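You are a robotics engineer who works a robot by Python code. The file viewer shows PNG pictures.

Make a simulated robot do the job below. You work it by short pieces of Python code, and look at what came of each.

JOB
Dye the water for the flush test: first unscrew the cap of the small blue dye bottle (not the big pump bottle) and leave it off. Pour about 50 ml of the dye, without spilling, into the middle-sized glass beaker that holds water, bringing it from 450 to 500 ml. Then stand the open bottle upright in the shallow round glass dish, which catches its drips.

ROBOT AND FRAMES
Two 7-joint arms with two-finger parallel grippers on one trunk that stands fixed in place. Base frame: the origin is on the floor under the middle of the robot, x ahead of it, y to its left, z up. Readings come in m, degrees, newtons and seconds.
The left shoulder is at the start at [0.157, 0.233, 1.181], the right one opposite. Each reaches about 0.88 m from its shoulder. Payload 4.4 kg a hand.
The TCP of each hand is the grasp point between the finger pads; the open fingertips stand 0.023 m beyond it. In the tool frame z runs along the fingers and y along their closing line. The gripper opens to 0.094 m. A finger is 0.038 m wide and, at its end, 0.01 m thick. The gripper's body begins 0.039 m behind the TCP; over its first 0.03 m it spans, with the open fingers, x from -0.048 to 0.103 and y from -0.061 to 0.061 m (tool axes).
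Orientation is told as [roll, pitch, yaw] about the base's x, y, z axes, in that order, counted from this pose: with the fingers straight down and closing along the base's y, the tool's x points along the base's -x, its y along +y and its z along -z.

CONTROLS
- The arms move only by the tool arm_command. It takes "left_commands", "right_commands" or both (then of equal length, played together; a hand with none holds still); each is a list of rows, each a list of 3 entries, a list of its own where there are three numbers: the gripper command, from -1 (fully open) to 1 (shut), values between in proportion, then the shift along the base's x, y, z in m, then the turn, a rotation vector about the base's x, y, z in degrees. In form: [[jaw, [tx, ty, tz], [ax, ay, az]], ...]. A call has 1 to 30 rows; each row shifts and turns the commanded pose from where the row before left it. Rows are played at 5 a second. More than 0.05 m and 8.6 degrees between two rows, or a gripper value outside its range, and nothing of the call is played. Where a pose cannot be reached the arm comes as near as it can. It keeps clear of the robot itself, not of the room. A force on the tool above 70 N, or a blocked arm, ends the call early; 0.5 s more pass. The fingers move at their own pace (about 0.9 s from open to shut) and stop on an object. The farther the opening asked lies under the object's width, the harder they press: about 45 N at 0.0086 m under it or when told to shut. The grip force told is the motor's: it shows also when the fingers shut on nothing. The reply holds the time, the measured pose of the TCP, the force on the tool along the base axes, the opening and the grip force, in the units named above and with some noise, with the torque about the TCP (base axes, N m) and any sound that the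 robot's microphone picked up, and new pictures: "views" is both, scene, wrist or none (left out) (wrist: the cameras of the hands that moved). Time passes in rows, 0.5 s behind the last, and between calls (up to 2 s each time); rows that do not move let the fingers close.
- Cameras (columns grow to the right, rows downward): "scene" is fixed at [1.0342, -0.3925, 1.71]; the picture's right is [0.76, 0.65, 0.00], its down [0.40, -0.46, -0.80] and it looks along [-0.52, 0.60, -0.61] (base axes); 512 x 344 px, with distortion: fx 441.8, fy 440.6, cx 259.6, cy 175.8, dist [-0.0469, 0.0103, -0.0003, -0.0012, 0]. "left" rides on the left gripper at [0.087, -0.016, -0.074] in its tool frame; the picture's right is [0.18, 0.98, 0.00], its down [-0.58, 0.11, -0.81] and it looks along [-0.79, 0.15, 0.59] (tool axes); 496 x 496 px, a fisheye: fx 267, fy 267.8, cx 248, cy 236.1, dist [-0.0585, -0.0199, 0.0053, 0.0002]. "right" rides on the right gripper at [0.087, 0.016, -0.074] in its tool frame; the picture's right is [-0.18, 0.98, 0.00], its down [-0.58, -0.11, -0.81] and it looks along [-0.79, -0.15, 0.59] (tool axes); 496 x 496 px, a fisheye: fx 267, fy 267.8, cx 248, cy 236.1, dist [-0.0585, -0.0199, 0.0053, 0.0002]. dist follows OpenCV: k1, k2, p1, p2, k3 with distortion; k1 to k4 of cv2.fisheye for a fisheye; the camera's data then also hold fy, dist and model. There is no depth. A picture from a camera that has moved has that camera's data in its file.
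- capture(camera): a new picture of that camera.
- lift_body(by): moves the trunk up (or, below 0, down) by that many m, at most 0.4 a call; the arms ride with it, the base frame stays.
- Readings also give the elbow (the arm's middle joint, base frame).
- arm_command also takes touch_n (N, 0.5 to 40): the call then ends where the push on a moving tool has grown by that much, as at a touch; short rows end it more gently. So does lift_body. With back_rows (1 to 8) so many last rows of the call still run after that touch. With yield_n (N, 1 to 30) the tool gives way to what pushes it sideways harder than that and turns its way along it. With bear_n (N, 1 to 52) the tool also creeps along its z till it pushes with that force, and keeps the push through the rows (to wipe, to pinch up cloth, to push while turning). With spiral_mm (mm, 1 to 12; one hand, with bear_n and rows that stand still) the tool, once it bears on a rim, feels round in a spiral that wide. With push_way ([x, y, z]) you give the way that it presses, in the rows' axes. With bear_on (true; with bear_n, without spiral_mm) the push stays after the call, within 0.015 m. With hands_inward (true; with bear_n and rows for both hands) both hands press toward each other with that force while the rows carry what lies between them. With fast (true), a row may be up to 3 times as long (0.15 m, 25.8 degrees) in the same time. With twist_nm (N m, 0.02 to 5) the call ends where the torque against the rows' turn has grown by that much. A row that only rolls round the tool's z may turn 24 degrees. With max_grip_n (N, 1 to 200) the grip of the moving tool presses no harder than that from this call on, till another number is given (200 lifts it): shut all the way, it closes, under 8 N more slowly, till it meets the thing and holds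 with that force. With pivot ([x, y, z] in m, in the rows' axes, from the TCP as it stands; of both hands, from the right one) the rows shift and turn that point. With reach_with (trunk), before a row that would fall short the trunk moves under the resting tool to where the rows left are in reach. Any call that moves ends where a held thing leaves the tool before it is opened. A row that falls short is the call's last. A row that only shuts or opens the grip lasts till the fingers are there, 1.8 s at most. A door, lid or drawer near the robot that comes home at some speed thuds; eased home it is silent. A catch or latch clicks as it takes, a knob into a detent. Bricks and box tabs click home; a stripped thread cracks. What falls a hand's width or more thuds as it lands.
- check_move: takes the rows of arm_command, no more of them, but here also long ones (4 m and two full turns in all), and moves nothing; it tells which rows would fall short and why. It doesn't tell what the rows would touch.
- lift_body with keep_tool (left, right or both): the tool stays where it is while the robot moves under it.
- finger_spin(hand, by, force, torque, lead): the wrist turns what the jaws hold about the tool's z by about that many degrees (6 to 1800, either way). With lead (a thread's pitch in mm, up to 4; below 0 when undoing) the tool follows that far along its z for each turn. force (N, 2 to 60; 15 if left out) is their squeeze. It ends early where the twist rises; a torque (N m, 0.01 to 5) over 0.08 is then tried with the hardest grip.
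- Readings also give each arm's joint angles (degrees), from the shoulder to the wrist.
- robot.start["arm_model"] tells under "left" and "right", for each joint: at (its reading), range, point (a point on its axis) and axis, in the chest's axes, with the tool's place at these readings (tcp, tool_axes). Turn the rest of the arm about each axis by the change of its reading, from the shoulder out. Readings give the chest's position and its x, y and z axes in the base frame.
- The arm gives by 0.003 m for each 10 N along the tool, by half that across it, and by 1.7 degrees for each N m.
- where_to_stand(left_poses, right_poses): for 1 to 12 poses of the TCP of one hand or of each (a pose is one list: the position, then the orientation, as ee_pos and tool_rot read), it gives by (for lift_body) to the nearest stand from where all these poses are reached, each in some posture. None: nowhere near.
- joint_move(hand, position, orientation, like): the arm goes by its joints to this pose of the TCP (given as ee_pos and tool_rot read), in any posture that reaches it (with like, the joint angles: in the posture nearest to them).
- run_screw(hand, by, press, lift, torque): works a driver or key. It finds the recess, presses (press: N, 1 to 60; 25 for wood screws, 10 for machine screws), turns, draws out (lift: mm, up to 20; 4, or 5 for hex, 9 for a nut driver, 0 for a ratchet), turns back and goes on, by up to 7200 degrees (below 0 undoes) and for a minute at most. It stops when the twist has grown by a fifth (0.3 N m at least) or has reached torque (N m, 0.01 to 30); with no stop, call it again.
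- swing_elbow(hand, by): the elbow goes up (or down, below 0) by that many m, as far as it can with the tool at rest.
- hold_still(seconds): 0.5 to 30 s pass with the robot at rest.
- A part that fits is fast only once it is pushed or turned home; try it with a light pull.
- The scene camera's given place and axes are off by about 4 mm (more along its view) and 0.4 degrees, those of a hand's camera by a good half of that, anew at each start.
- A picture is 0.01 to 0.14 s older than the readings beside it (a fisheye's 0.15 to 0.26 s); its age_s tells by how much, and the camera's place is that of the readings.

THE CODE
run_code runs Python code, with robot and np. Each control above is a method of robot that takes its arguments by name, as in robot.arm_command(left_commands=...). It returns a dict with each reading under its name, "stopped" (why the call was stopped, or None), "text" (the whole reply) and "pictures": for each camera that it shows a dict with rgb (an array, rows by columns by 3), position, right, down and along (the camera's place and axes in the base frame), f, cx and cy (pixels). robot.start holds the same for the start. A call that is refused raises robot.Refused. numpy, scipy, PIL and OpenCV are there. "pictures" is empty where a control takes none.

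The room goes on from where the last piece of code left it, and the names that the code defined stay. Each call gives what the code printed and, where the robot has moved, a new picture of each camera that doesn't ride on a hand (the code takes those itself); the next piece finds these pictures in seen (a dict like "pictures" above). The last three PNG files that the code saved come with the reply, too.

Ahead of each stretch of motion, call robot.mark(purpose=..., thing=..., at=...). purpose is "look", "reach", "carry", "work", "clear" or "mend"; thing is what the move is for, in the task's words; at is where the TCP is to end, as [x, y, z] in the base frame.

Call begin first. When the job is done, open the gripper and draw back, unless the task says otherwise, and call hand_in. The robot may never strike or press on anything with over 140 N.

Request:
begin()

```text
The code runs in /workdir/runs/start0.
t: 0.0
left_ee_pos: [0.4255, 0.2936, 1.3516]
left_tool_rot: [0.0, 0.0, 0.0]
left_force: [-0.1, 1.3, 0.0]
left_ft_torque: [0.03, 0.0, 0.04]
left_grip_width: 0.0941
left_grasp_force: 0.0
left_joint angles: [147.2, 96.4, -77.6, 117.0, -44.4, 115.2, -117.4]
left_elbow: [0.2643, 0.5499, 1.3445]
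right_ee_pos: [0.4417, -0.127, 1.3445]
right_tool_rot: [0.0, 0.0, 0.1]
right_force: [0.2, 0.1, -0.2]
right_ft_torque: [-0.01, 0.02, -0.01]
right_grip_width: 0.0939
right_grasp_force: 0.0
right_joint angles: [126.3, 64.7, -47.3, 113.5, -47.5, 115.2, -86.9]
right_elbow: [0.4326, -0.4295, 1.3396]
trunk travel left (down, up): [-0.163, 0.226]
chest position: [0.1152, 0.0006, 1.1557]
chest axes: [[0.9455, 0.0, -0.3256], [0.0, 1.0, 0.0], [0.3256, 0.0, 0.9455]]
at 0 s; pictures: scene
```

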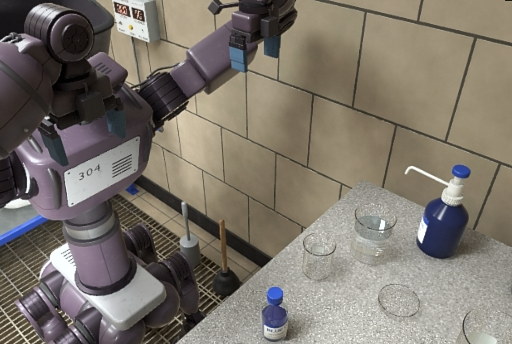

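```python
from PIL import Image
import cv2, json
print(robot.start.keys())
print(robot.start['arm_model'])
P={}
for c in ['scene','left','right']:
    r=robot.capture(camera=c)
    p=r['pictures'][c]; P[c]=p
    print(c,{k:v for k,v in p.items() if k!='rgb'})
    im=Image.fromarray(p['rgb']); im.resize((im.width*2,im.height*2),Image.LANCZOS).save(c+'.png')
```

```text
dict_keys(['stopped', 'text', 't', 'left_ee_pos', 'left_tool_rot', 'left_force', 'left_ft_torque', 'left_grip_width', 'left_grasp_force', 'left_joint angles', 'left_elbow', 'right_ee_pos', 'right_tool_rot', 'right_force', 'right_ft_torque', 'right_grip_width', 'right_grasp_force', 'right_joint angles', 'right_elbow', 'trunk travel left (down, up)', 'chest position', 'chest axes', 'pictures', 'arm_model'])
{'left': {'at': [147.18, 96.39, -77.56, 117.0, -44.43, 115.16, -117.4], 'range': [[-66.0, 170.0], [-23.0, 147.0], [-147.0, 147.0], [2.0, 144.0], [-164.0, 164.0], [-115.0, 115.0], [-172.0, 172.0]], 'point': [[0.02, 0.1708, 0.0], [0.0318, 0.2329, 0.0384], [0.0432, 0.3331, 0.0879], [0.0806, 0.5526, 0.2297], [0.1166, 0.4825, 0.3134], [0.1767, 0.2936, 0.4397], [0.1947, 0.2937, 0.3877]], 'axis': [[0.0, -0.9553, -0.2955], [-0.8404, -0.1602, 0.5177], [-0.1015, -0.8919, -0.4407], [0.9354, 0.0653, -0.3476], [-0.2558, 0.8037, -0.5373], [0.8389, 0.4607, 0.2897], [-0.326, -0.0008, 0.9454]], 'slides': [False, False, False, False, False, False, False], 'tcp': [0.2296, 0.2938, 0.2865], 'tool_axes': [[-0.9454, -0.0007, -0.326], [-0.0009, 1.0, 0.0005], [0.326, 0.0008, -0.9454]]}, 'right': {'at': [126.33, 64.7, -47.28, 113.5, -47.52, 115.16, -86.85], 'range': [[-66.0, 170.0], [-23.0, 147.0], [-147.0, 147.0], [2.0, 144.0], [-164.0, 164.0], [-115.0, 115.0], [-172.0, 172.0]], 'point': [[0.02, -0.1708, 0.0], [0.0376, -0.2345, 0.0332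], [0.0987, -0.3003, 0.1007], [0.2424, -0.4308, 0.2796], [0.2382, -0.3387, 0.3483], [0.1946, -0.1264, 0.4391], [0.2125, -0.1263, 0.3871]], 'axis': [[0.0, -0.9553, 0.2955], [0.5925, -0.2381, -0.7696], [0.5441, -0.5863, 0.6002], [-0.8383, -0.3504, 0.4177], [-0.1853, 0.9036, 0.3862], [-0.9443, -0.055, -0.3244], [0.3249, 0.0003, -0.9457]], 'slides': [False, False, False, False, False, False, False], 'tcp': [0.2473, -0.1263, 0.2859], 'tool_axes': [[-0.9457, -0.0001, -0.3249], [-0.0001, 1.0, 0.0002], [0.3249, 0.0003, -0.9457]]}}
scene {'position': array([ 1.0342, -0.3925,  1.71  ]), 'right': array([0.7576, 0.6527, 0.    ]), 'down': array([ 0.3959, -0.4595, -0.7951]), 'along': array([-0.519 ,  0.6023, -0.6065]), 'f': 441.8, 'cx': 259.6, 'cy': 175.8, 'fy': 440.6, 'dist': array([-0.0469,  0.0103, -0.0003, -0.0012,  0.    ]), 'model': 'radial', 'age_s': 0.108}
left {'position': array([0.3386, 0.2779, 1.4253]), 'right': array([-1.848e-01,  9.828e-01,  2.000e-04]), 'down': array([0.5799, 0.1089, 0.8074]), 'along': array([ 0.7934,  0.1493, -0.59  ]), 'f': 267.0, 'cx': 248.0, 'cy': 236.1, 'fy': 267.8, 'dist': array([-0.0585, -0.0199,  0.0053,  0.0002]), 'model': 'fisheye', 'age_s': 0.182}
right {'position': array([ 0.3533, -0.1105,  1.4177]), 'right': array([0.184 , 0.9829, 0.001 ]), 'down': array([ 0.5807, -0.1096,  0.8068]), 'along': array([ 0.7931, -0.1479, -0.5909]), 'f': 267.0, 'cx': 248.0, 'cy': 236.1, 'fy': 267.8, 'dist': array([-0.0585, -0.0199,  0.0053,  0.0002]), 'model': 'fisheye', 'age_s': 0.239}
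at 0 s; pictures: scene.png, left.png, right.png
```

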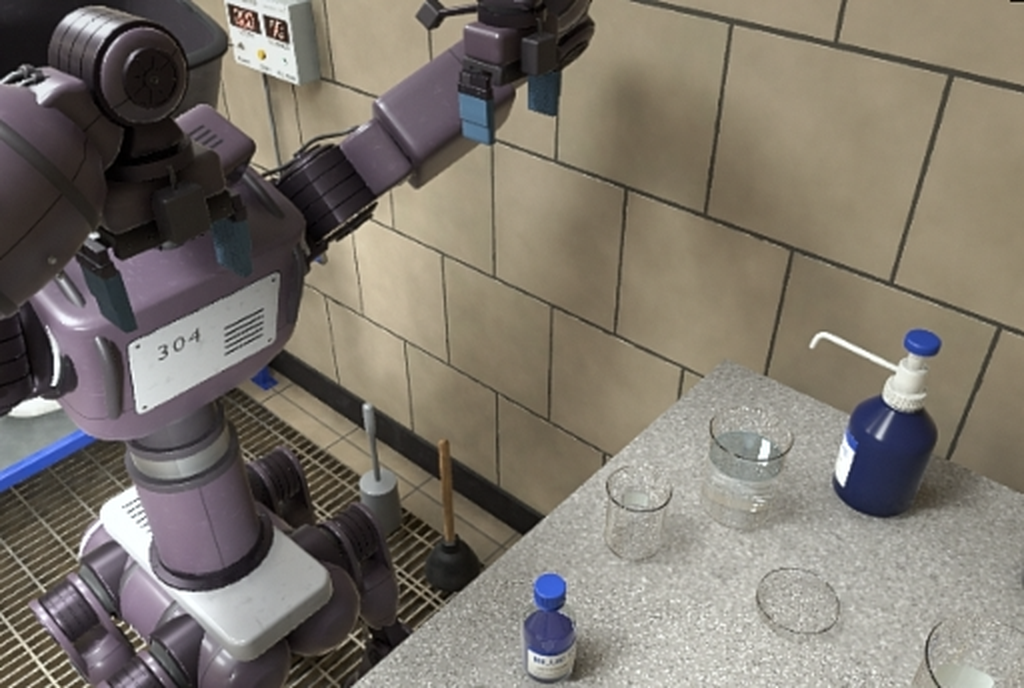

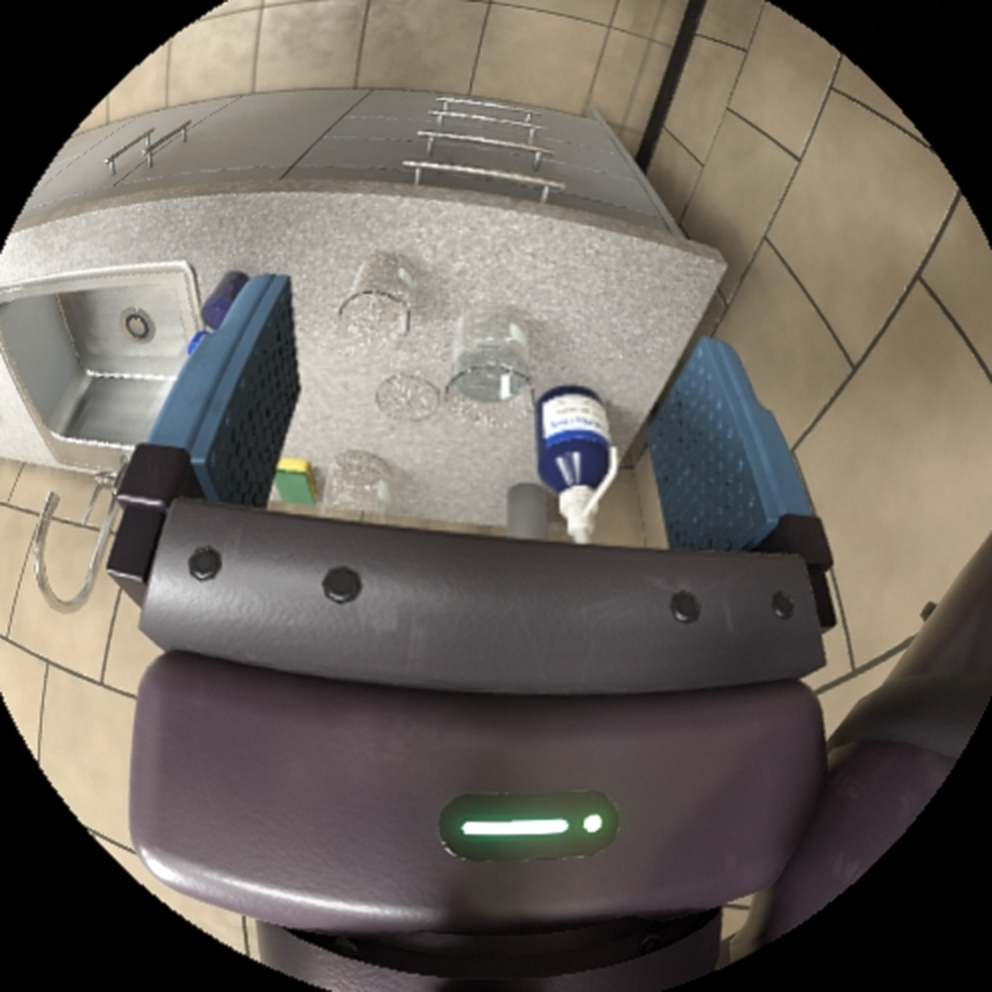

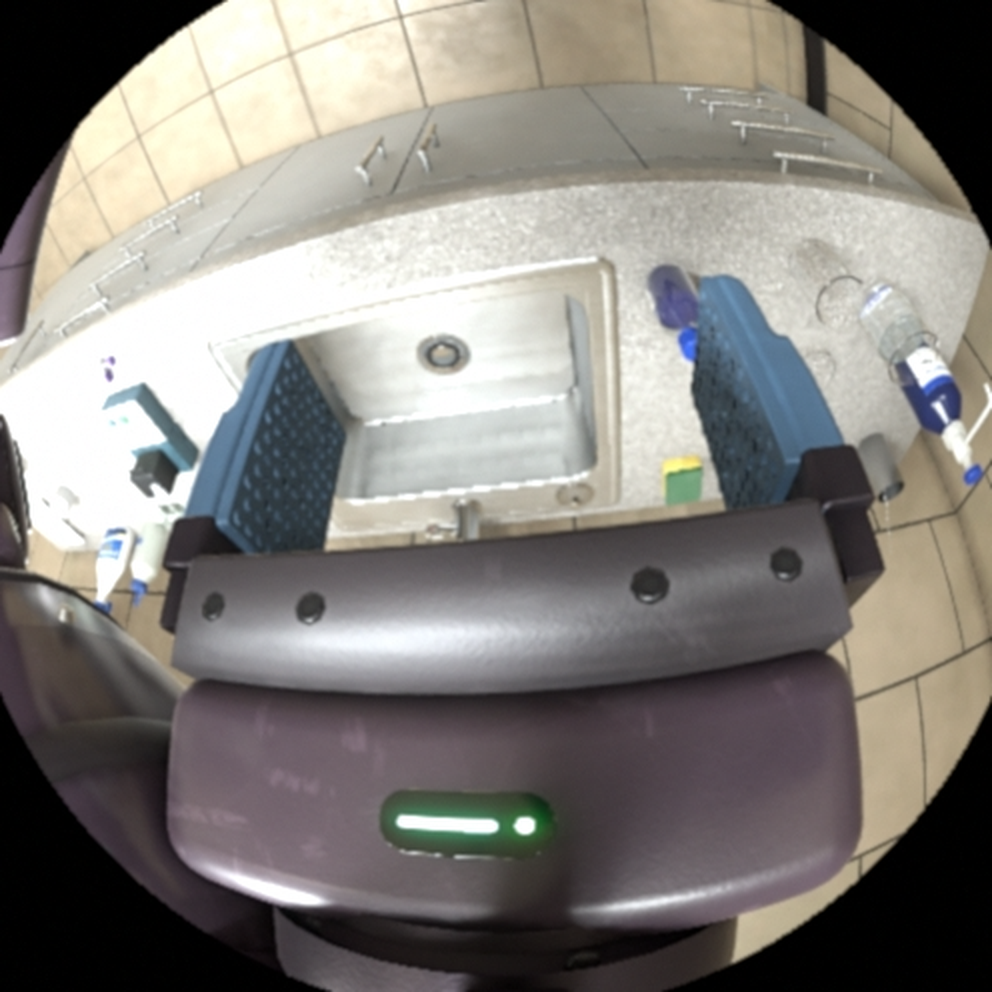

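```python
def Kof(p): return np.array([[p['f'],0,p['cx']],[0,p['fy'],p['cy']],[0,0,1.]])
def Rof(p): return np.array([p['right'],p['down'],p['along']])
def ray(p,u,v):
    pt=np.array([[[u,v]]],float)
    if p['model']=='fisheye': n=cv2.fisheye.undistortPoints(pt,Kof(p),np.array(p['dist'],float))
    else: n=cv2.undistortPoints(pt,Kof(p),np.array(p['dist'],float))
    d=np.array([n[0,0,0],n[0,0,1],1.])@Rof(p)
    return np.array(p['position']),d/np.linalg.norm(d)
def proj(p,X):
    X=np.atleast_2d(np.array(X,float)); c=(X-p['position'])@Rof(p).T
    if p['model']=='fisheye':
        r=np.hypot(c[:,0],c[:,1]); th=np.arctan2(r,c[:,2]); k=p['dist']
        td=th*(1+k[0]*th**2+k[1]*th**4+k[2]*th**6+k[3]*th**8)
        return np.c_[p['f']*td*c[:,0]/r+p['cx'],p['fy']*td*c[:,1]/r+p['cy']]
    return cv2.projectPoints(c,np.zeros(3),np.zeros(3),Kof(p),np.array(p['dist'],float))[0][:,0]
def onz(p,u,v,z):
    o,d=ray(p,u,v); return o+d*(z-o[2])/d[2]
def tri(*obs):
    A=np.zeros((3,3));b=np.zeros(3);rs=[ray(*o) for o in obs]
    for o,d in rs:
        M=np.eye(3)-np.outer(d,d);A+=M;b+=M@o
    X=np.linalg.solve(A,b)
    return X,[float(np.linalg.norm(np.cross(X-o,d))) for o,d in rs]
from PIL import ImageDraw
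def crop(p,box,s,name,pts=None,grid=10,lines=None):
    rgb=p['rgb'] if isinstance(p,dict) else p
    im=Image.fromarray(np.clip(rgb,0,255).astype(np.uint8)).crop(box); im=im.resize((im.width*s,im.height*s),Image.BICUBIC)
    d=ImageDraw.Draw(im)
    if grid:
        for u in range((box[0]//grid+1)*grid,box[2],grid):
            x=(u-box[0]+.5)*s; d.line([x,0,x,6],fill='red'); d.text((x-8,8),str(u),fill='red')
        for v in range((box[1]//grid+1)*grid,box[3],grid):
            y=(v-box[1]+.5)*s; d.line([0,y,6,y],fill='red'); d.text((8,y-5),str(v),fill='red')
    if pts is not None:
        for u,v in pts:
            x=(u-box[0]+.5)*s;y=(v-box[1]+.5)*s; d.ellipse([x-1,y-1,x+1,y+1],fill='red')
    im.save(name); return im
def avg(c,n=6):
    ps=[robot.capture(camera=c)['pictures'][c] for i in range(n)]
    p=dict(ps[-1]); p['rgb']=np.mean([q['rgb'].astype(float) for q in ps],0)
    for k in ['position','right','down','along']: p[k]=np.mean([q[k] for q in ps],0)
    return p
S0=avg('scene');L0=avg('left');R0=avg('right')
crop(S0,(250,190,430,344),6,'a.png')
crop(L0,(80,100,320,280),5,'b.png')
crop(R0,(300,100,496,260),6,'c.png')
```

```text
at 0 s; pictures: a.png, b.png, c.png
```

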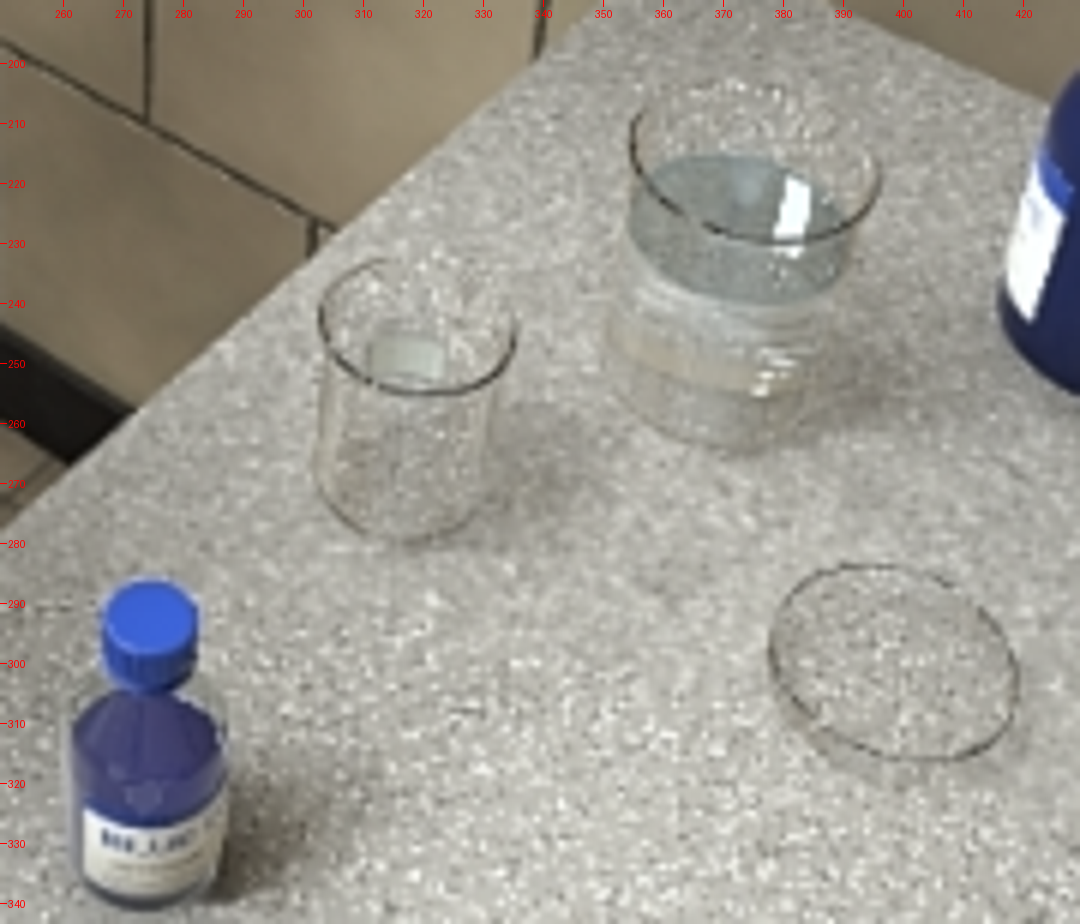

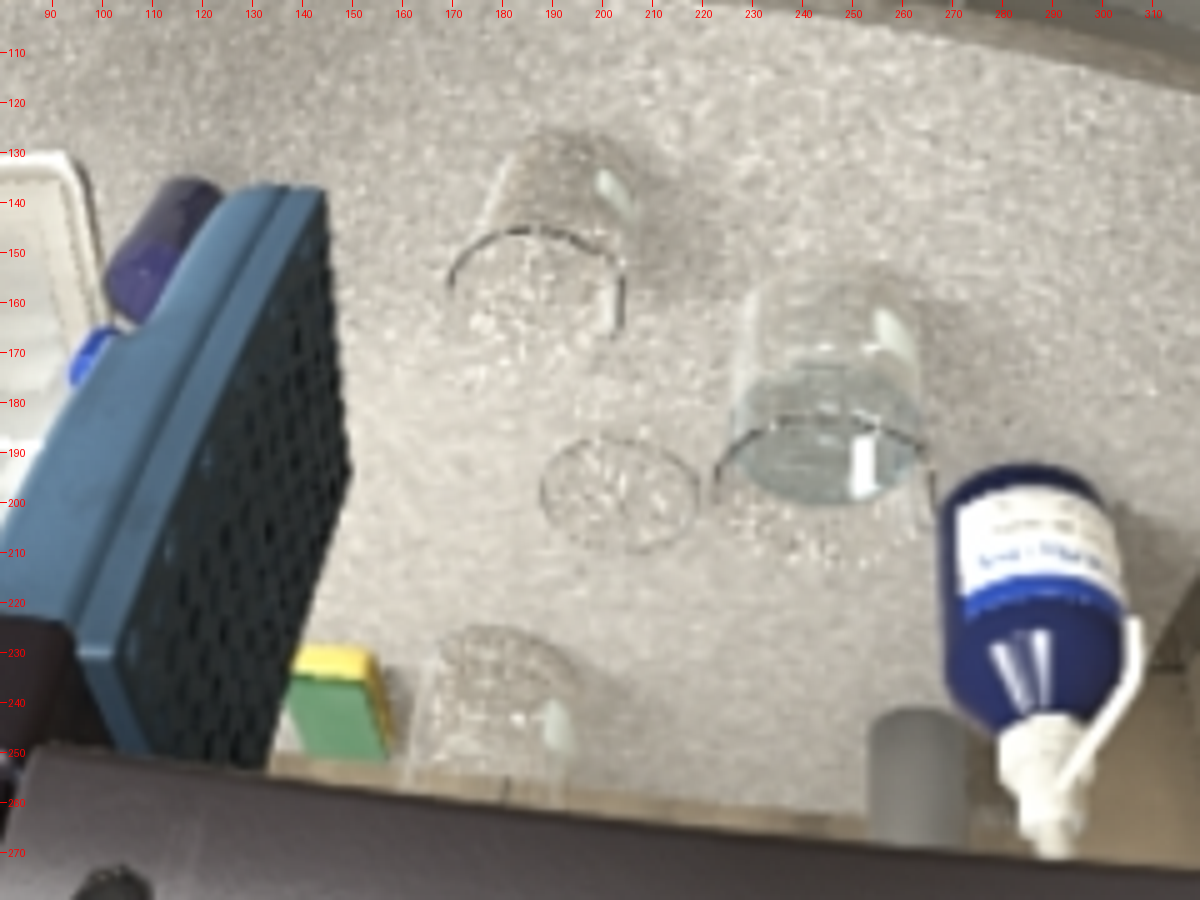

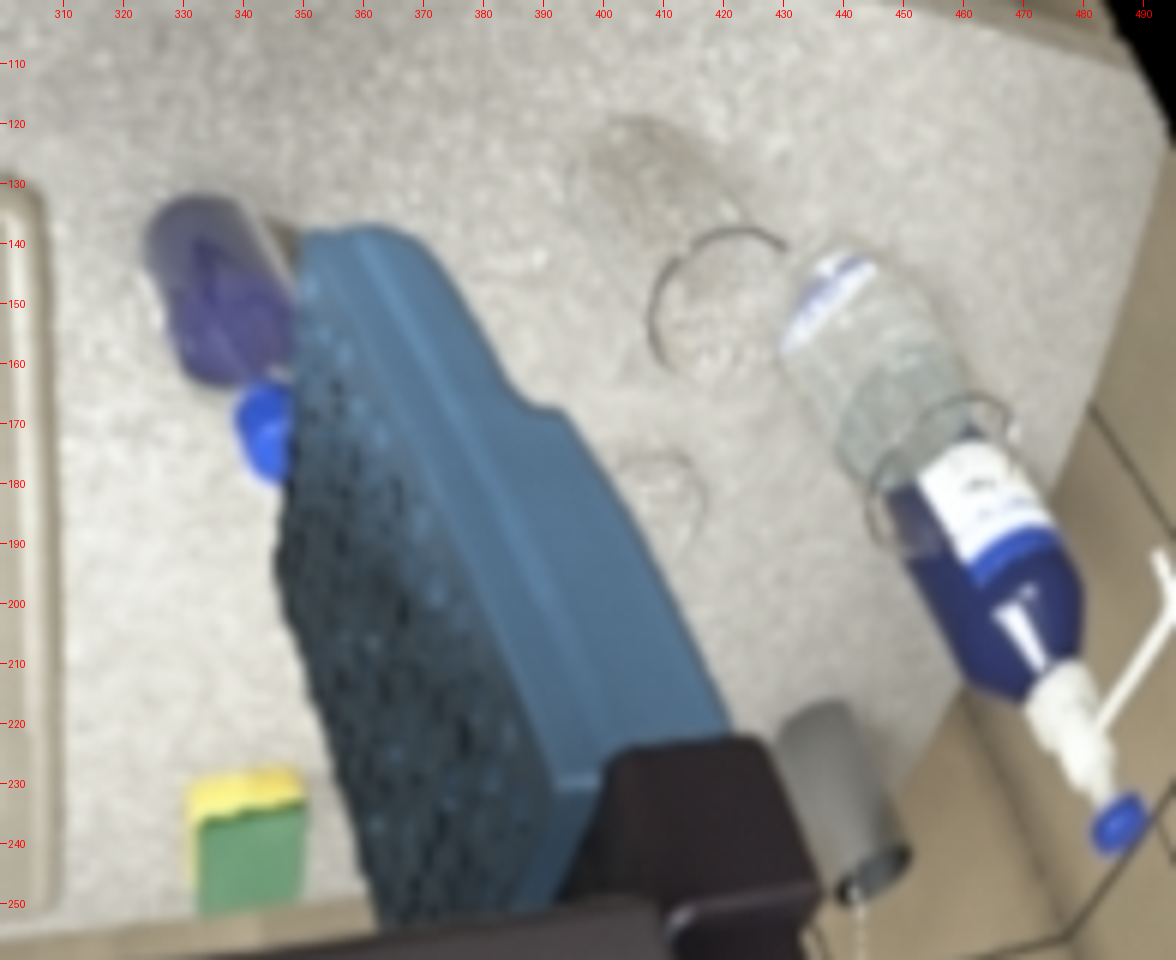

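```python
print('corner',tri((S0,362,181),(L0,363,132),(R0,494,122)))
print('dish',tri((S0,398.5,300),(L0,203.3,198.6)))
print('water',tri((S0,372.6,228),(L0,244.5,186.7),(R0,450,170)))
print('rim',tri((S0,375.3,216.5),(L0,244.5,198),(R0,456,179)))
print('small rim',tri((S0,319,243.5),(L0,186.5,159),(R0,421,151)))
print('cap top',tri((S0,274.6,292.2),(R0,345.5,174.5)))
print('pump top',tri((S0,461,170),(R0,486,237)))
print('sponge',tri((L0,157,251),(R0,349.5,250.5)))
print('sink corner',tri((L0,94,131),(R0,305,130)))
crop(S0,(330,150,512,344),5,'a.png')
crop(L0,(300,80,400,280),5,'b.png')
crop(S0,(255,280,300,344),16,'c.png',grid=5)
```

```text
corner (array([0.59092387, 0.59904244, 0.90166334]), [0.006355178520213534, 0.01220976323521499, 0.0147790371905469])
dish (array([0.87570785, 0.25398003, 0.9157272 ]), [0.0008608635143810036, 0.0008608635143809287])
water (array([0.74639986, 0.34809892, 0.98538277]), [0.001377981452894663, 0.0014376302260655752, 0.0023838366635082655])
rim (array([0.74626705, 0.34865669, 1.02072819]), [0.0011902060192866505, 0.001738431603786773, 0.0022228292756886737])
small rim (array([0.68123231, 0.21747334, 0.99305022]), [0.0026679328610217574, 0.0033564955980513, 0.00379965888084708])
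cap top (array([0.71031683, 0.02409958, 1.02777729]), [0.0026538981103785826, 0.002653898110378513])
pump top (array([0.86464583, 0.48838107, 1.13361342]), [0.0008201464597365415, 0.0008201464597366323])
sponge (array([1.14031104, 0.10211809, 0.94007272]), [0.0016576716287937663, 0.0016576716287938795])
sink corner (array([ 0.66722464, -0.04190751,  0.91534549]), [0.0007232925108093431, 0.0007232925108093027])
at 0 s; pictures: a.png, b.png, c.png
```

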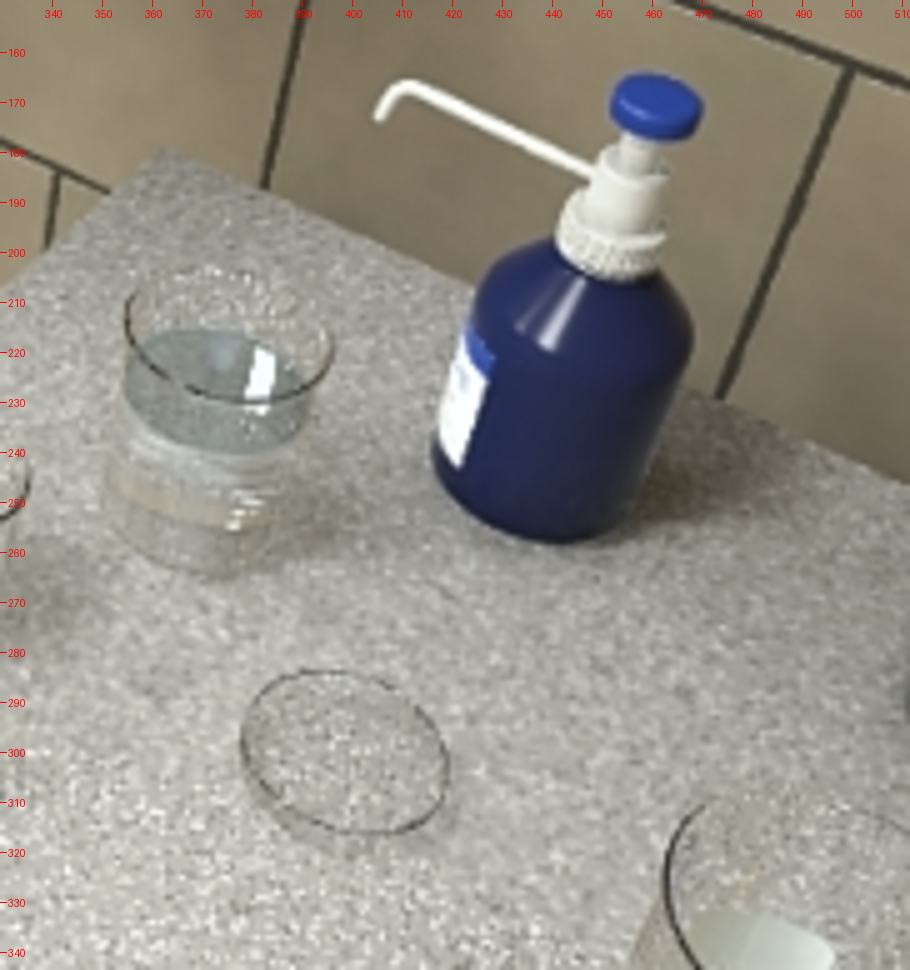

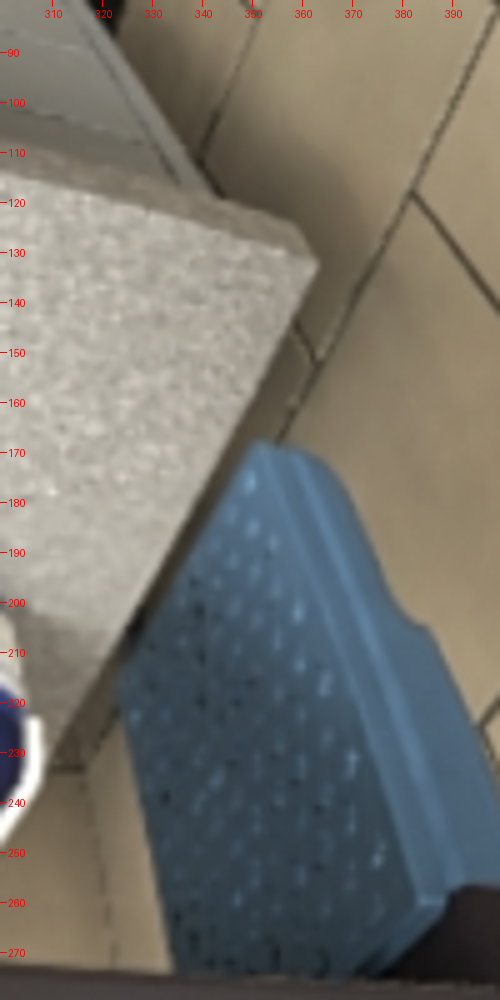

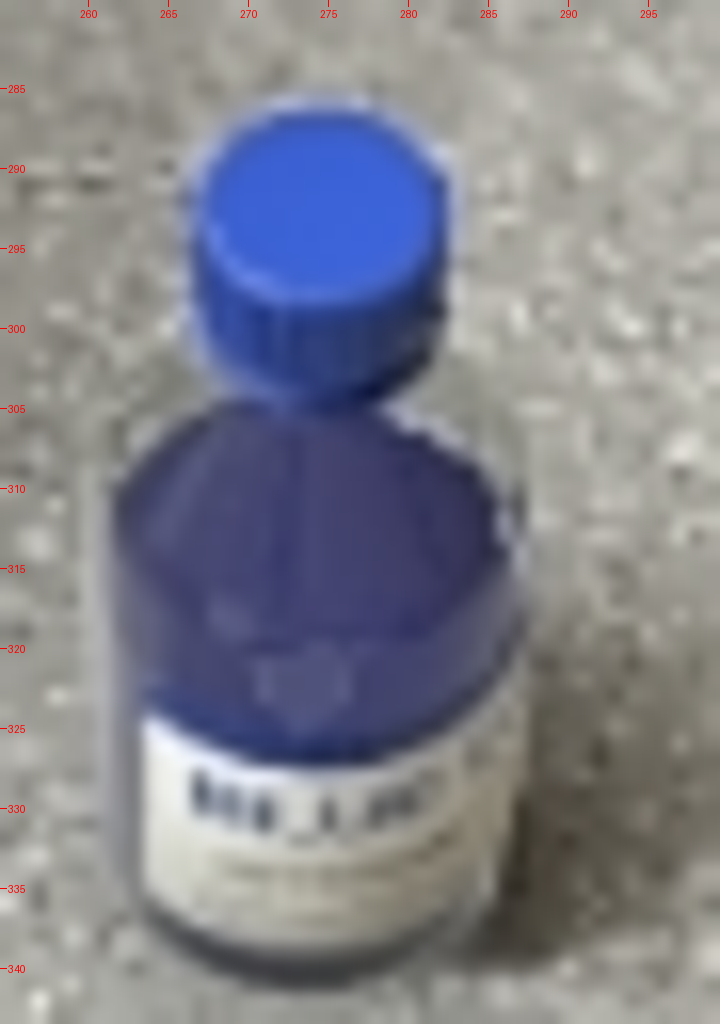

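```python
def rect(p,z,x0=.55,x1=1.2,y0=-.15,y1=.65,res=.001):
    xs=np.arange(x1,x0,-res);ys=np.arange(y1,y0,-res)
    X,Y=np.meshgrid(xs,ys,indexing='ij')
    uv=proj(p,np.c_[X.ravel(),Y.ravel(),np.full(X.size,z)]).reshape(X.shape+(2,)).astype(np.float32)
    return cv2.remap(p['rgb'].astype(np.float32),uv[...,0],uv[...,1],cv2.INTER_CUBIC)
for n,p in zip('abc',[S0,L0,R0]):
    im=Image.fromarray(np.clip(rect(p,.903),0,255).astype(np.uint8)); d=ImageDraw.Draw(im)
    for x in np.arange(.6,1.2,.1):
        for y in np.arange(-.1,.65,.1):
            u=(0.65-y)*1000;v=(1.2-x)*1000;d.line([u-4,v,u+4,v],fill='red');d.line([u,v-4,u,v+4],fill='red')
    im.save(n+'.png')
def hp(a,s1=1.5,s2=7):
    g=a.mean(2);return cv2.GaussianBlur(g,(0,0),s1)-cv2.GaussianBlur(g,(0,0),s2)
for (x,y) in [(.64,.1),(.65,.3),(.66,.45),(.82,.1),(.85,.15),(.72,.53),(.95,.35),(.63,.0)]:
    out=[]
    for A,B in [(S0,L0),(S0,R0),(L0,R0)]:
        a=hp(rect(A,.903,x-.03,x+.03,y-.04,y+.04));b=hp(rect(B,.903,x-.05,x+.05,y-.06,y+.06))
        m=cv2.matchTemplate(b,a,cv2.TM_CCOEFF_NORMED);_,mx,_,l=cv2.minMaxLoc(m)
        out.append((round(mx,2),20-l[1],20-l[0]))
    print(x,y,out)
```

```text
0.64 0.1 [(0.31, 0, -5), (0.27, -4, 1), (0.93, -4, 6)]
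0.65 0.3 [(0.26, -4, -1), (0.26, -7, 3), (0.84, -3, 5)]
0.66 0.45 [(0.28, 13, 20), (0.23, -20, -14), (0.67, -3, 4)]
0.82 0.1 [(0.12, 20, 20), (0.29, -14, 6), (0.35, 7, -16)]
0.85 0.15 [(0.38, 0, -2), (0.24, 17, -12), (0.17, 18, 20)]
0.72 0.53 [(0.4, -4, 3), (0.32, -8, 6), (0.67, -3, 3)]
0.95 0.35 [(0.48, 1, 0), (0.11, 20, 10), (0.1, 20, 8)]
0.63 0.0 [(0.85, 0, -6), (0.81, -4, 0), (0.93, -4, 6)]
at 0 s; pictures: a.png, b.png, c.png
```

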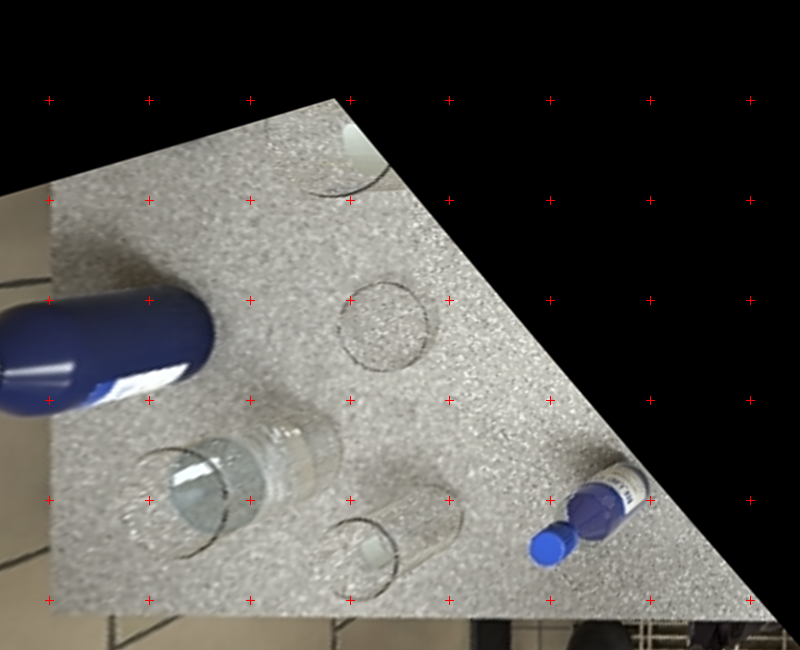

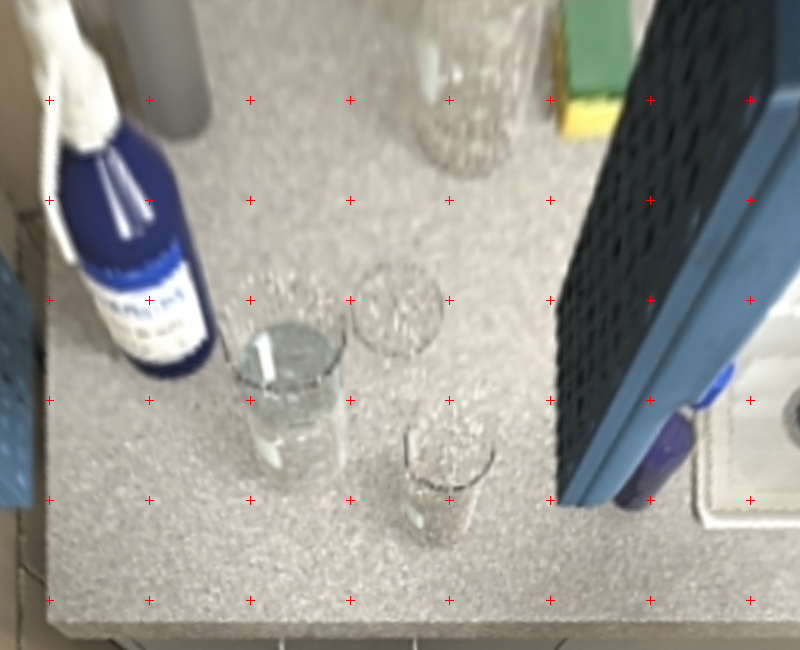

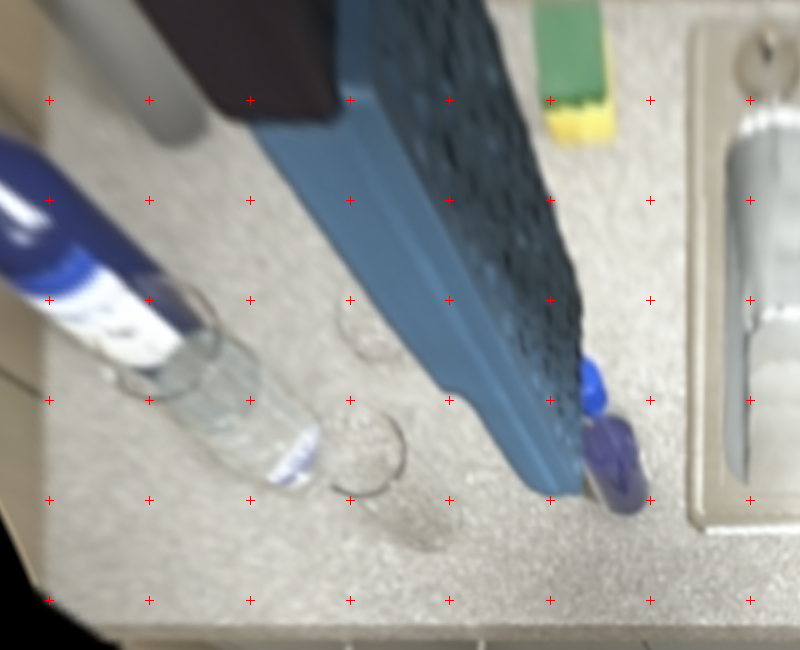

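```python
from scipy.spatial.transform import Rotation as Rot
R00=np.diag([-1.,1,-1])
def rpy2R(r): return Rot.from_euler('xyz',r,degrees=True).as_matrix()@R00
def R2rpy(R): return Rot.from_matrix(R@R00.T).as_euler('xyz',degrees=True)
def side(yaw,down,roll=0,camup=True):
    y,d=np.radians([yaw,down]); z=np.array([np.cos(y)*np.cos(d),np.sin(y)*np.cos(d),-np.sin(d)])
    x=np.array([np.cos(y)*np.sin(d),np.sin(y)*np.sin(d),np.cos(d)])*(1 if camup else -1)
    R=np.c_[x,np.cross(z,x),z]
    return Rot.from_rotvec(np.radians(roll)*np.array([np.cos(y),np.sin(y),0])).as_matrix()@R
st=robot.start
T=np.array(st['left_ee_pos'])
pts=[T+R00@np.array([x,y,z]) for x in(-.048,.103) for y in(-.061,.061) for z in(-.039,-.069)]+[T,T+R00@np.array([.087,-.016,-.074])]
crop(S0,(190,0,320,90),8,'a.png',proj(S0,pts))
T=np.array(st['right_ee_pos'])
pts=[T+R00@np.array([x,y,z]) for x in(-.048,.103) for y in(-.061,.061) for z in(-.039,-.069)]+[T,T+R00@np.array([.087,.016,-.074])]
q=dict(S0);q['rgb']=255*(S0['rgb']/255)**.6
crop(q,(0,0,160,180),6,'b.png',proj(S0,pts))
for yaw in (45,55):
  for dn in (5,15,25):
    print(yaw,dn,robot.where_to_stand(right_poses=[[.876,.254,.965]+list(R2rpy(side(yaw,dn))),[.711,.024,.96]+list(R2rpy(side(yaw,dn)))])['text'])
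```

```text
45 5 by: -0.1
45 15 by: -0.1
45 25 by: -0.1
55 5 by: -0.1
55 15 by: -0.1
55 25 by: -0.1
at 0 s; pictures: scene, a.png, b.png
```

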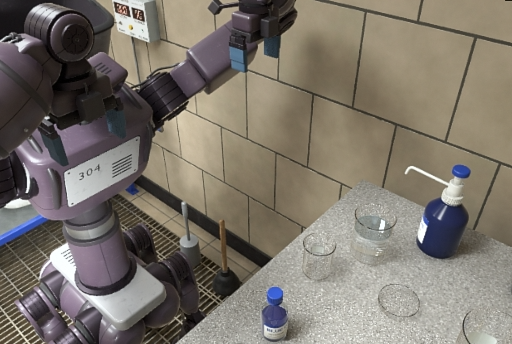

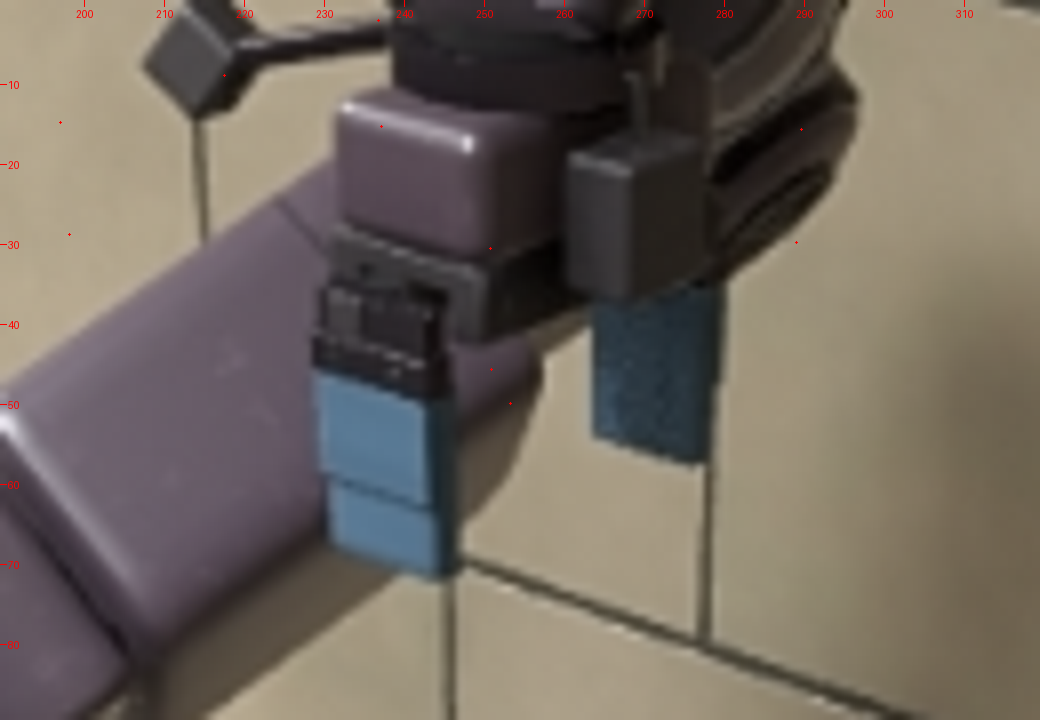

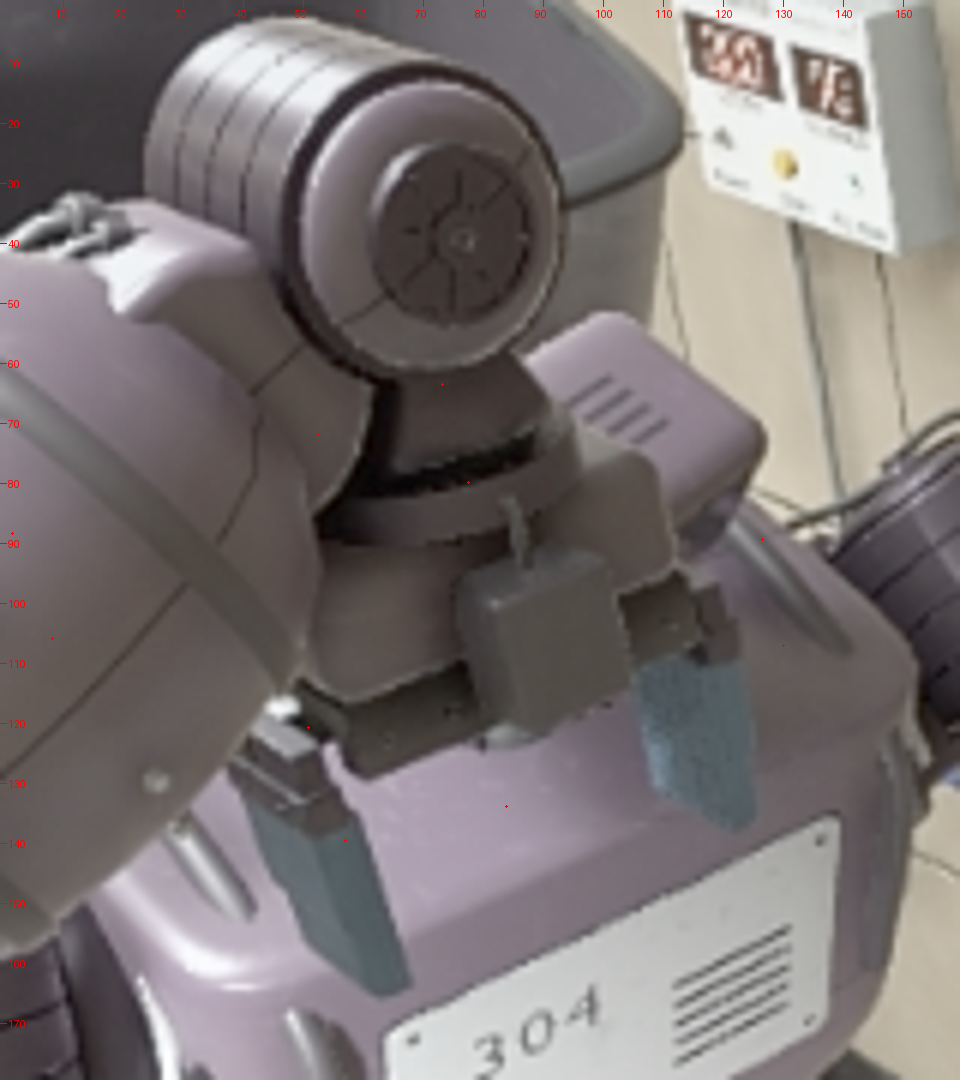

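```python
print('floor/wall', onz(S0,200,234,0),onz(S0,258,268,0),onz(L0,342,5,0),onz(L0,320,78,0))
print('nozzle',tri((S0,405,173.5),(L0,306,224),(R0,492.5,192)))
print('nozzle bend',tri((S0,411,167),(L0,306.5,233)))
from scipy.optimize import least_squares
AM=st['arm_model']
def fk(h,q,cp,ca):
    m=AM[h];R=np.eye(3);t=np.zeros(3);pts=[];axs=[]
    for i in range(7):
        p=np.array(m['point'][i]);a=np.array(m['axis'][i]);a=a/np.linalg.norm(a)
        pts.append(R@p+t);axs.append(R@a)
        Ri=Rot.from_rotvec(a*np.radians(q[i]-m['at'][i])).as_matrix()
        t=t+R@(p-Ri@p);R=R@Ri
    C=np.array(ca).T
    return C@(R@np.array(m['tcp'])+t)+cp, C@R@np.array(m['tool_axes']).T, np.array(pts)@C.T+cp, np.array(axs)@C.T
for h in('left','right'):
    o=fk(h,st[h+'_joint angles'],np.array(st['chest position']),st['chest axes']);print(o[0].round(3),o[1].round(2),o[2].round(3))
```

```text
floor/wall [-0.33282273  0.69682108  0.        ] [0.06409024 0.72117058 0.        ] [0.20574071 0.74188885 0.        ] [0.7231231  0.75740708 0.        ]
nozzle (array([0.74528194, 0.48286286, 1.07105298]), [0.003035359257983378, 0.0024992624682095206, 0.004108792106461461])
nozzle bend (array([0.75565898, 0.48391405, 1.09055108]), [0.0007437421572948212, 0.000743742157294736])
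[0.425 0.295 1.352] [[-1. -0. -0.]
 [-0.  1.  0.]
 [ 0.  0. -1.]] [[0.134 0.171 1.149]
 [0.158 0.233 1.182]
 [0.185 0.334 1.225]
 [0.266 0.553 1.347]
 [0.327 0.483 1.414]
 [0.425 0.294 1.514]
 [0.426 0.294 1.459]]
[ 0.442 -0.126  1.345] [[-1. -0. -0.]
 [-0.  1. -0.]
 [ 0. -0. -1.]] [[ 0.134 -0.17   1.149]
 [ 0.162 -0.234  1.175]
 [ 0.241 -0.3    1.219]
 [ 0.435 -0.43   1.341]
 [ 0.454 -0.338  1.407]
 [ 0.442 -0.126  1.507]
 [ 0.442 -0.126  1.452]]
at 0 s; pictures: none, as the robot has not moved
```

```python
def pose(p,R): return [float(v) for v in p]+[float(v) for v in R2rpy(R)]
for dx in (-.06,-.04,-.02,0,.02,.04,.06):
    o=[]
    for yaw in (35,45,55):
        o.append(robot.where_to_stand(right_poses=[pose([.87+dx,.248+dx*.6,.963],side(yaw,6))])['text'])
    print(dx,o)
print(robot.where_to_stand(right_poses=[pose([.79,.285,1.06],side(40,6,-95))])['text'])
print(robot.where_to_stand(left_poses=[[.82,.06,.93,0,0,-90],[.711,.024,1.03,0,0,-90]])['text'])
def ik(h,p,R,cp,ca,q0,ez=None,w=1e-4):
    lo,hi=np.array(AM[h]['range']).T
    q0=np.clip(q0,lo+.01,hi-.01)
    def f(q):
        t,Rt,pts,_=fk(h,q,cp,ca)
        e=[*(t-p),*(.3*Rot.from_matrix(Rt@R.T).as_rotvec()),*(w*np.radians(q-q0))]
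        if ez is not None: e.append(.02*(pts[3][2]-ez))
        return e
    s=least_squares(f,q0,bounds=(lo,hi),x_scale=30.,max_nfev=100)
    return s.x,np.linalg.norm(s.fun[:6]),fk(h,s.x,cp,ca)[2]
a=np.radians(28);cpg=np.array([.16,0,1.056]);cag=[[np.cos(a),0,-np.sin(a)],[0,1,0],[np.sin(a),0,np.cos(a)]]
np.set_printoptions(suppress=True,precision=4,linewidth=150)
rng=np.random.default_rng(0)
for nm,p,R in [('grasp',[.705,.019,.962],side(35,6)),('pour',[.79,.285,1.06],side(35,6,-90)),('dish',[.87,.248,.963],side(45,6))]:
    for k in range(5):
        q0=np.array(st['right_joint angles']);q0[4:]=rng.uniform(-100,100,3)
        q,e,pts=ik('right',np.array(p),R,cpg,cag,q0,ez=1.08)
        print(nm,q.round(0),round(e,4),pts[3])
```

```text
-0.06 ['by: -0.1', 'by: -0.1', 'by: -0.1']
-0.04 ['by: -0.1', 'by: -0.1', 'by: -0.1']
-0.02 ['by: -0.1', 'by: -0.1', 'by: -0.1']
0 ['by: -0.1', 'by: -0.1', 'by: -0.1']
0.02 ['by: -0.1', 'by: -0.1', 'by: -0.1']
0.04 ['by: -0.1', 'by: -0.1', 'by: None']
0.06 ['by: None', 'by: None', 'by: None']
by: 0.0
by: -0.1
grasp [112.  56. -91. 122. -10. -55. -74.] 0.0 [ 0.5445 -0.4041  1.0799]
grasp [  53.  -10.   -2.  119. -164.   62.  -18.] 0.0102 [ 0.3468 -0.1271  0.721 ]
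grasp [112.  56. -91. 122. -10. -55. -74.] 0.0 [ 0.5445 -0.4041  1.08  ]
grasp [112.  56. -91. 122. -10. -55. -74.] 0.0 [ 0.5445 -0.4041  1.0798]
grasp [112.  56. -91. 122. -10. -55. -74.] 0.0 [ 0.5445 -0.404   1.0801]
pour [ 148.   10. -119.   71. -164.   49.   42.] 0.0001 [ 0.5172 -0.0751  1.2147]
pour [ 125.   15.  -83.   71.    3.  -53. -172.] 0.0 [ 0.5685 -0.1294  1.0944]
pour [ 148.   10. -119.   71. -164.   49.   42.] 0.0001 [ 0.5172 -0.0751  1.2147]
pour [114.  12. -66.  71.  -4. -53. 172.] 0.0 [ 0.5675 -0.1292  1.0267]
pour [ 98.  -1. -38.  70. 164.  49. -37.] 0.0002 [ 0.5251 -0.0875  0.923 ]
dish [ 123.   17. -100.   56.  -17.  -21.  -51.] 0.0 [ 0.5732 -0.1434  1.0797]
dish [ 123.   17. -100.   56.  -17.  -21.  -51.] 0.0 [ 0.5731 -0.1433  1.0798]
dish [ 100.   10.  -49.   56. -164.   20.   41.] 0.0002 [ 0.5529 -0.1444  0.9411]
dish [ 123.   17. -100.   56.  -17.  -21.  -51.] 0.0 [ 0.5731 -0.1433  1.0799]
dish [ 123.   17. -100.   56.  -17.  -21.  -51.] 0.0 [ 0.5731 -0.1433  1.0799]
at 0 s; pictures: scene
```

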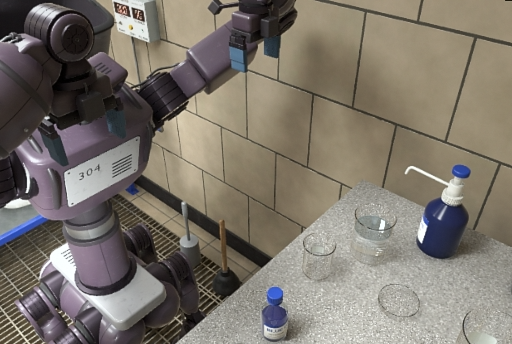

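```python
cp0=np.array(st['chest position']);ca0=st['chest axes']
for dz in (0,-.1):
  for nm,p,R in [('grasp',[.705,.019,.962],side(35,6)),('d-.06',[.81,.212,.963],side(35,6)),('dish',[.87,.248,.963],side(45,6)),('d+.04',[.91,.272,.963],side(45,6))]:
    q,e,pts=ik('right',np.array(p),R,cp0+[0,0,dz],ca0,np.array([112,30,-91,80,-10,-40,-60.]),ez=1.1)
    print(dz,nm,q.round(0),round(e,4),pts[3])
def rowto(p0,R0,p1,R1,jaw): return [jaw,[float(v) for v in np.array(p1)-p0],[float(v) for v in Rot.from_matrix(R1@R0.T).as_rotvec(degrees=True)]]
p0=np.array(st['right_ee_pos']);Rr=rpy2R(st['right_tool_rot'])
print(robot.check_move(right_commands=[rowto(p0,Rr,[.63,-.035,1.0],side(35,6),-1)])['text'])
print(robot.check_move(right_commands=[rowto(p0,Rr,[.81,.212,.963],side(35,6),-1)])['text'])
print(robot.check_move(right_commands=[rowto(p0,Rr,[.87,.248,.963],side(45,6),-1)])['text'])
```

```text
0 grasp [ 91.  47. -89. 107. -24. -48. -69.] 0.0 [ 0.4994 -0.3901  1.1   ]
0 d-.06 [102.  15. -93.  61. -18. -35. -62.] 0.0 [ 0.5261 -0.1683  1.1   ]
0 dish [ 102.   -7.  -99.   10. -108.  -13.   35.] 0.0013 [ 0.4709 -0.0446  1.0698]
0 d+.04 [ 102.   -7.  -87.   10. -123.  -10.   38.] 0.0461 [ 0.4715 -0.0425  1.076 ]
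-0.1 grasp [106.  52. -94. 113. -12. -49. -68.] 0.0 [ 0.5033 -0.391   1.1   ]
-0.1 d-.06 [ 116.   19. -101.   68.   -4.  -36.  -61.] 0.0 [ 0.5316 -0.1712  1.1   ]
-0.1 dish [ 124.    0. -141.   35.  -41.  -20.   18.] 0.0 [ 0.4936 -0.0595  1.0984]
-0.1 d+.04 [108.  -5. -67.  10. -12.   7. -89.] 0.0282 [ 0.479  -0.0379  1.0243]
every row is in reach
every row is in reach
right hand would fall short: row 1 (row 1: the arm is stretched; short by 0.004 m and 1.0 degrees; the last pose is in reach with the trunk moved by -0.1 m; with reach_with the robot looks for a place from which the rows are in reach)
at 0 s; pictures: scene
```

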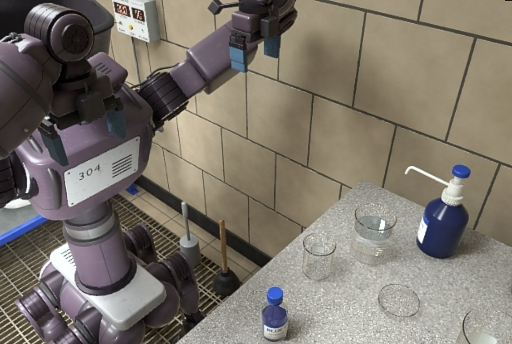

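```python
robot.mark(purpose='reach',thing='small blue dye bottle',at=[0.442,-0.127,1.245])
r=robot.lift_body(by=-0.1);print(r['text']);last=r
L1=avg('left',4);R1=avg('right',4)
crop(L1,(0,60,400,300),3,'a.png',grid=20);crop(R1,(280,90,496,280),5,'b.png')
```

```text
t: 1.8
left_ee_pos: [0.5109, 0.2923, 1.1816]
left_tool_rot: [0.0, 12.8, 0.1]
left_force: [0.3, -1.0, 0.5]
left_ft_torque: [0.0, -0.03, 0.02]
left_grip_width: 0.0941
left_grasp_force: 0.0
left_joint angles: [169.9, 99.2, -90.9, 120.2, -41.4, 115.4, -114.9]
left_elbow: [0.3682, 0.5554, 1.2049]
right_ee_pos: [0.4375, -0.1265, 1.2486]
right_tool_rot: [0.0, -0.3, 0.1]
right_force: [-0.8, 0.2, 0.7]
right_ft_torque: [-0.03, -0.06, -0.02]
right_grip_width: 0.0939
right_grasp_force: 0.1
right_joint angles: [151.5, 66.1, -43.2, 120.8, -36.8, 115.5, -71.0]
right_elbow: [0.5188, -0.4188, 1.2391]
trunk travel left (down, up): [-0.063, 0.326]
chest position: [0.1925, 0.0004, 1.0544]
chest axes: [[0.7767, 0.0001, -0.6298], [0.0, 1.0, 0.0002], [0.6298, -0.0002, 0.7767]]
the left hand was carried 0.086 m aside
at 2 s; pictures: scene, a.png, b.png
```

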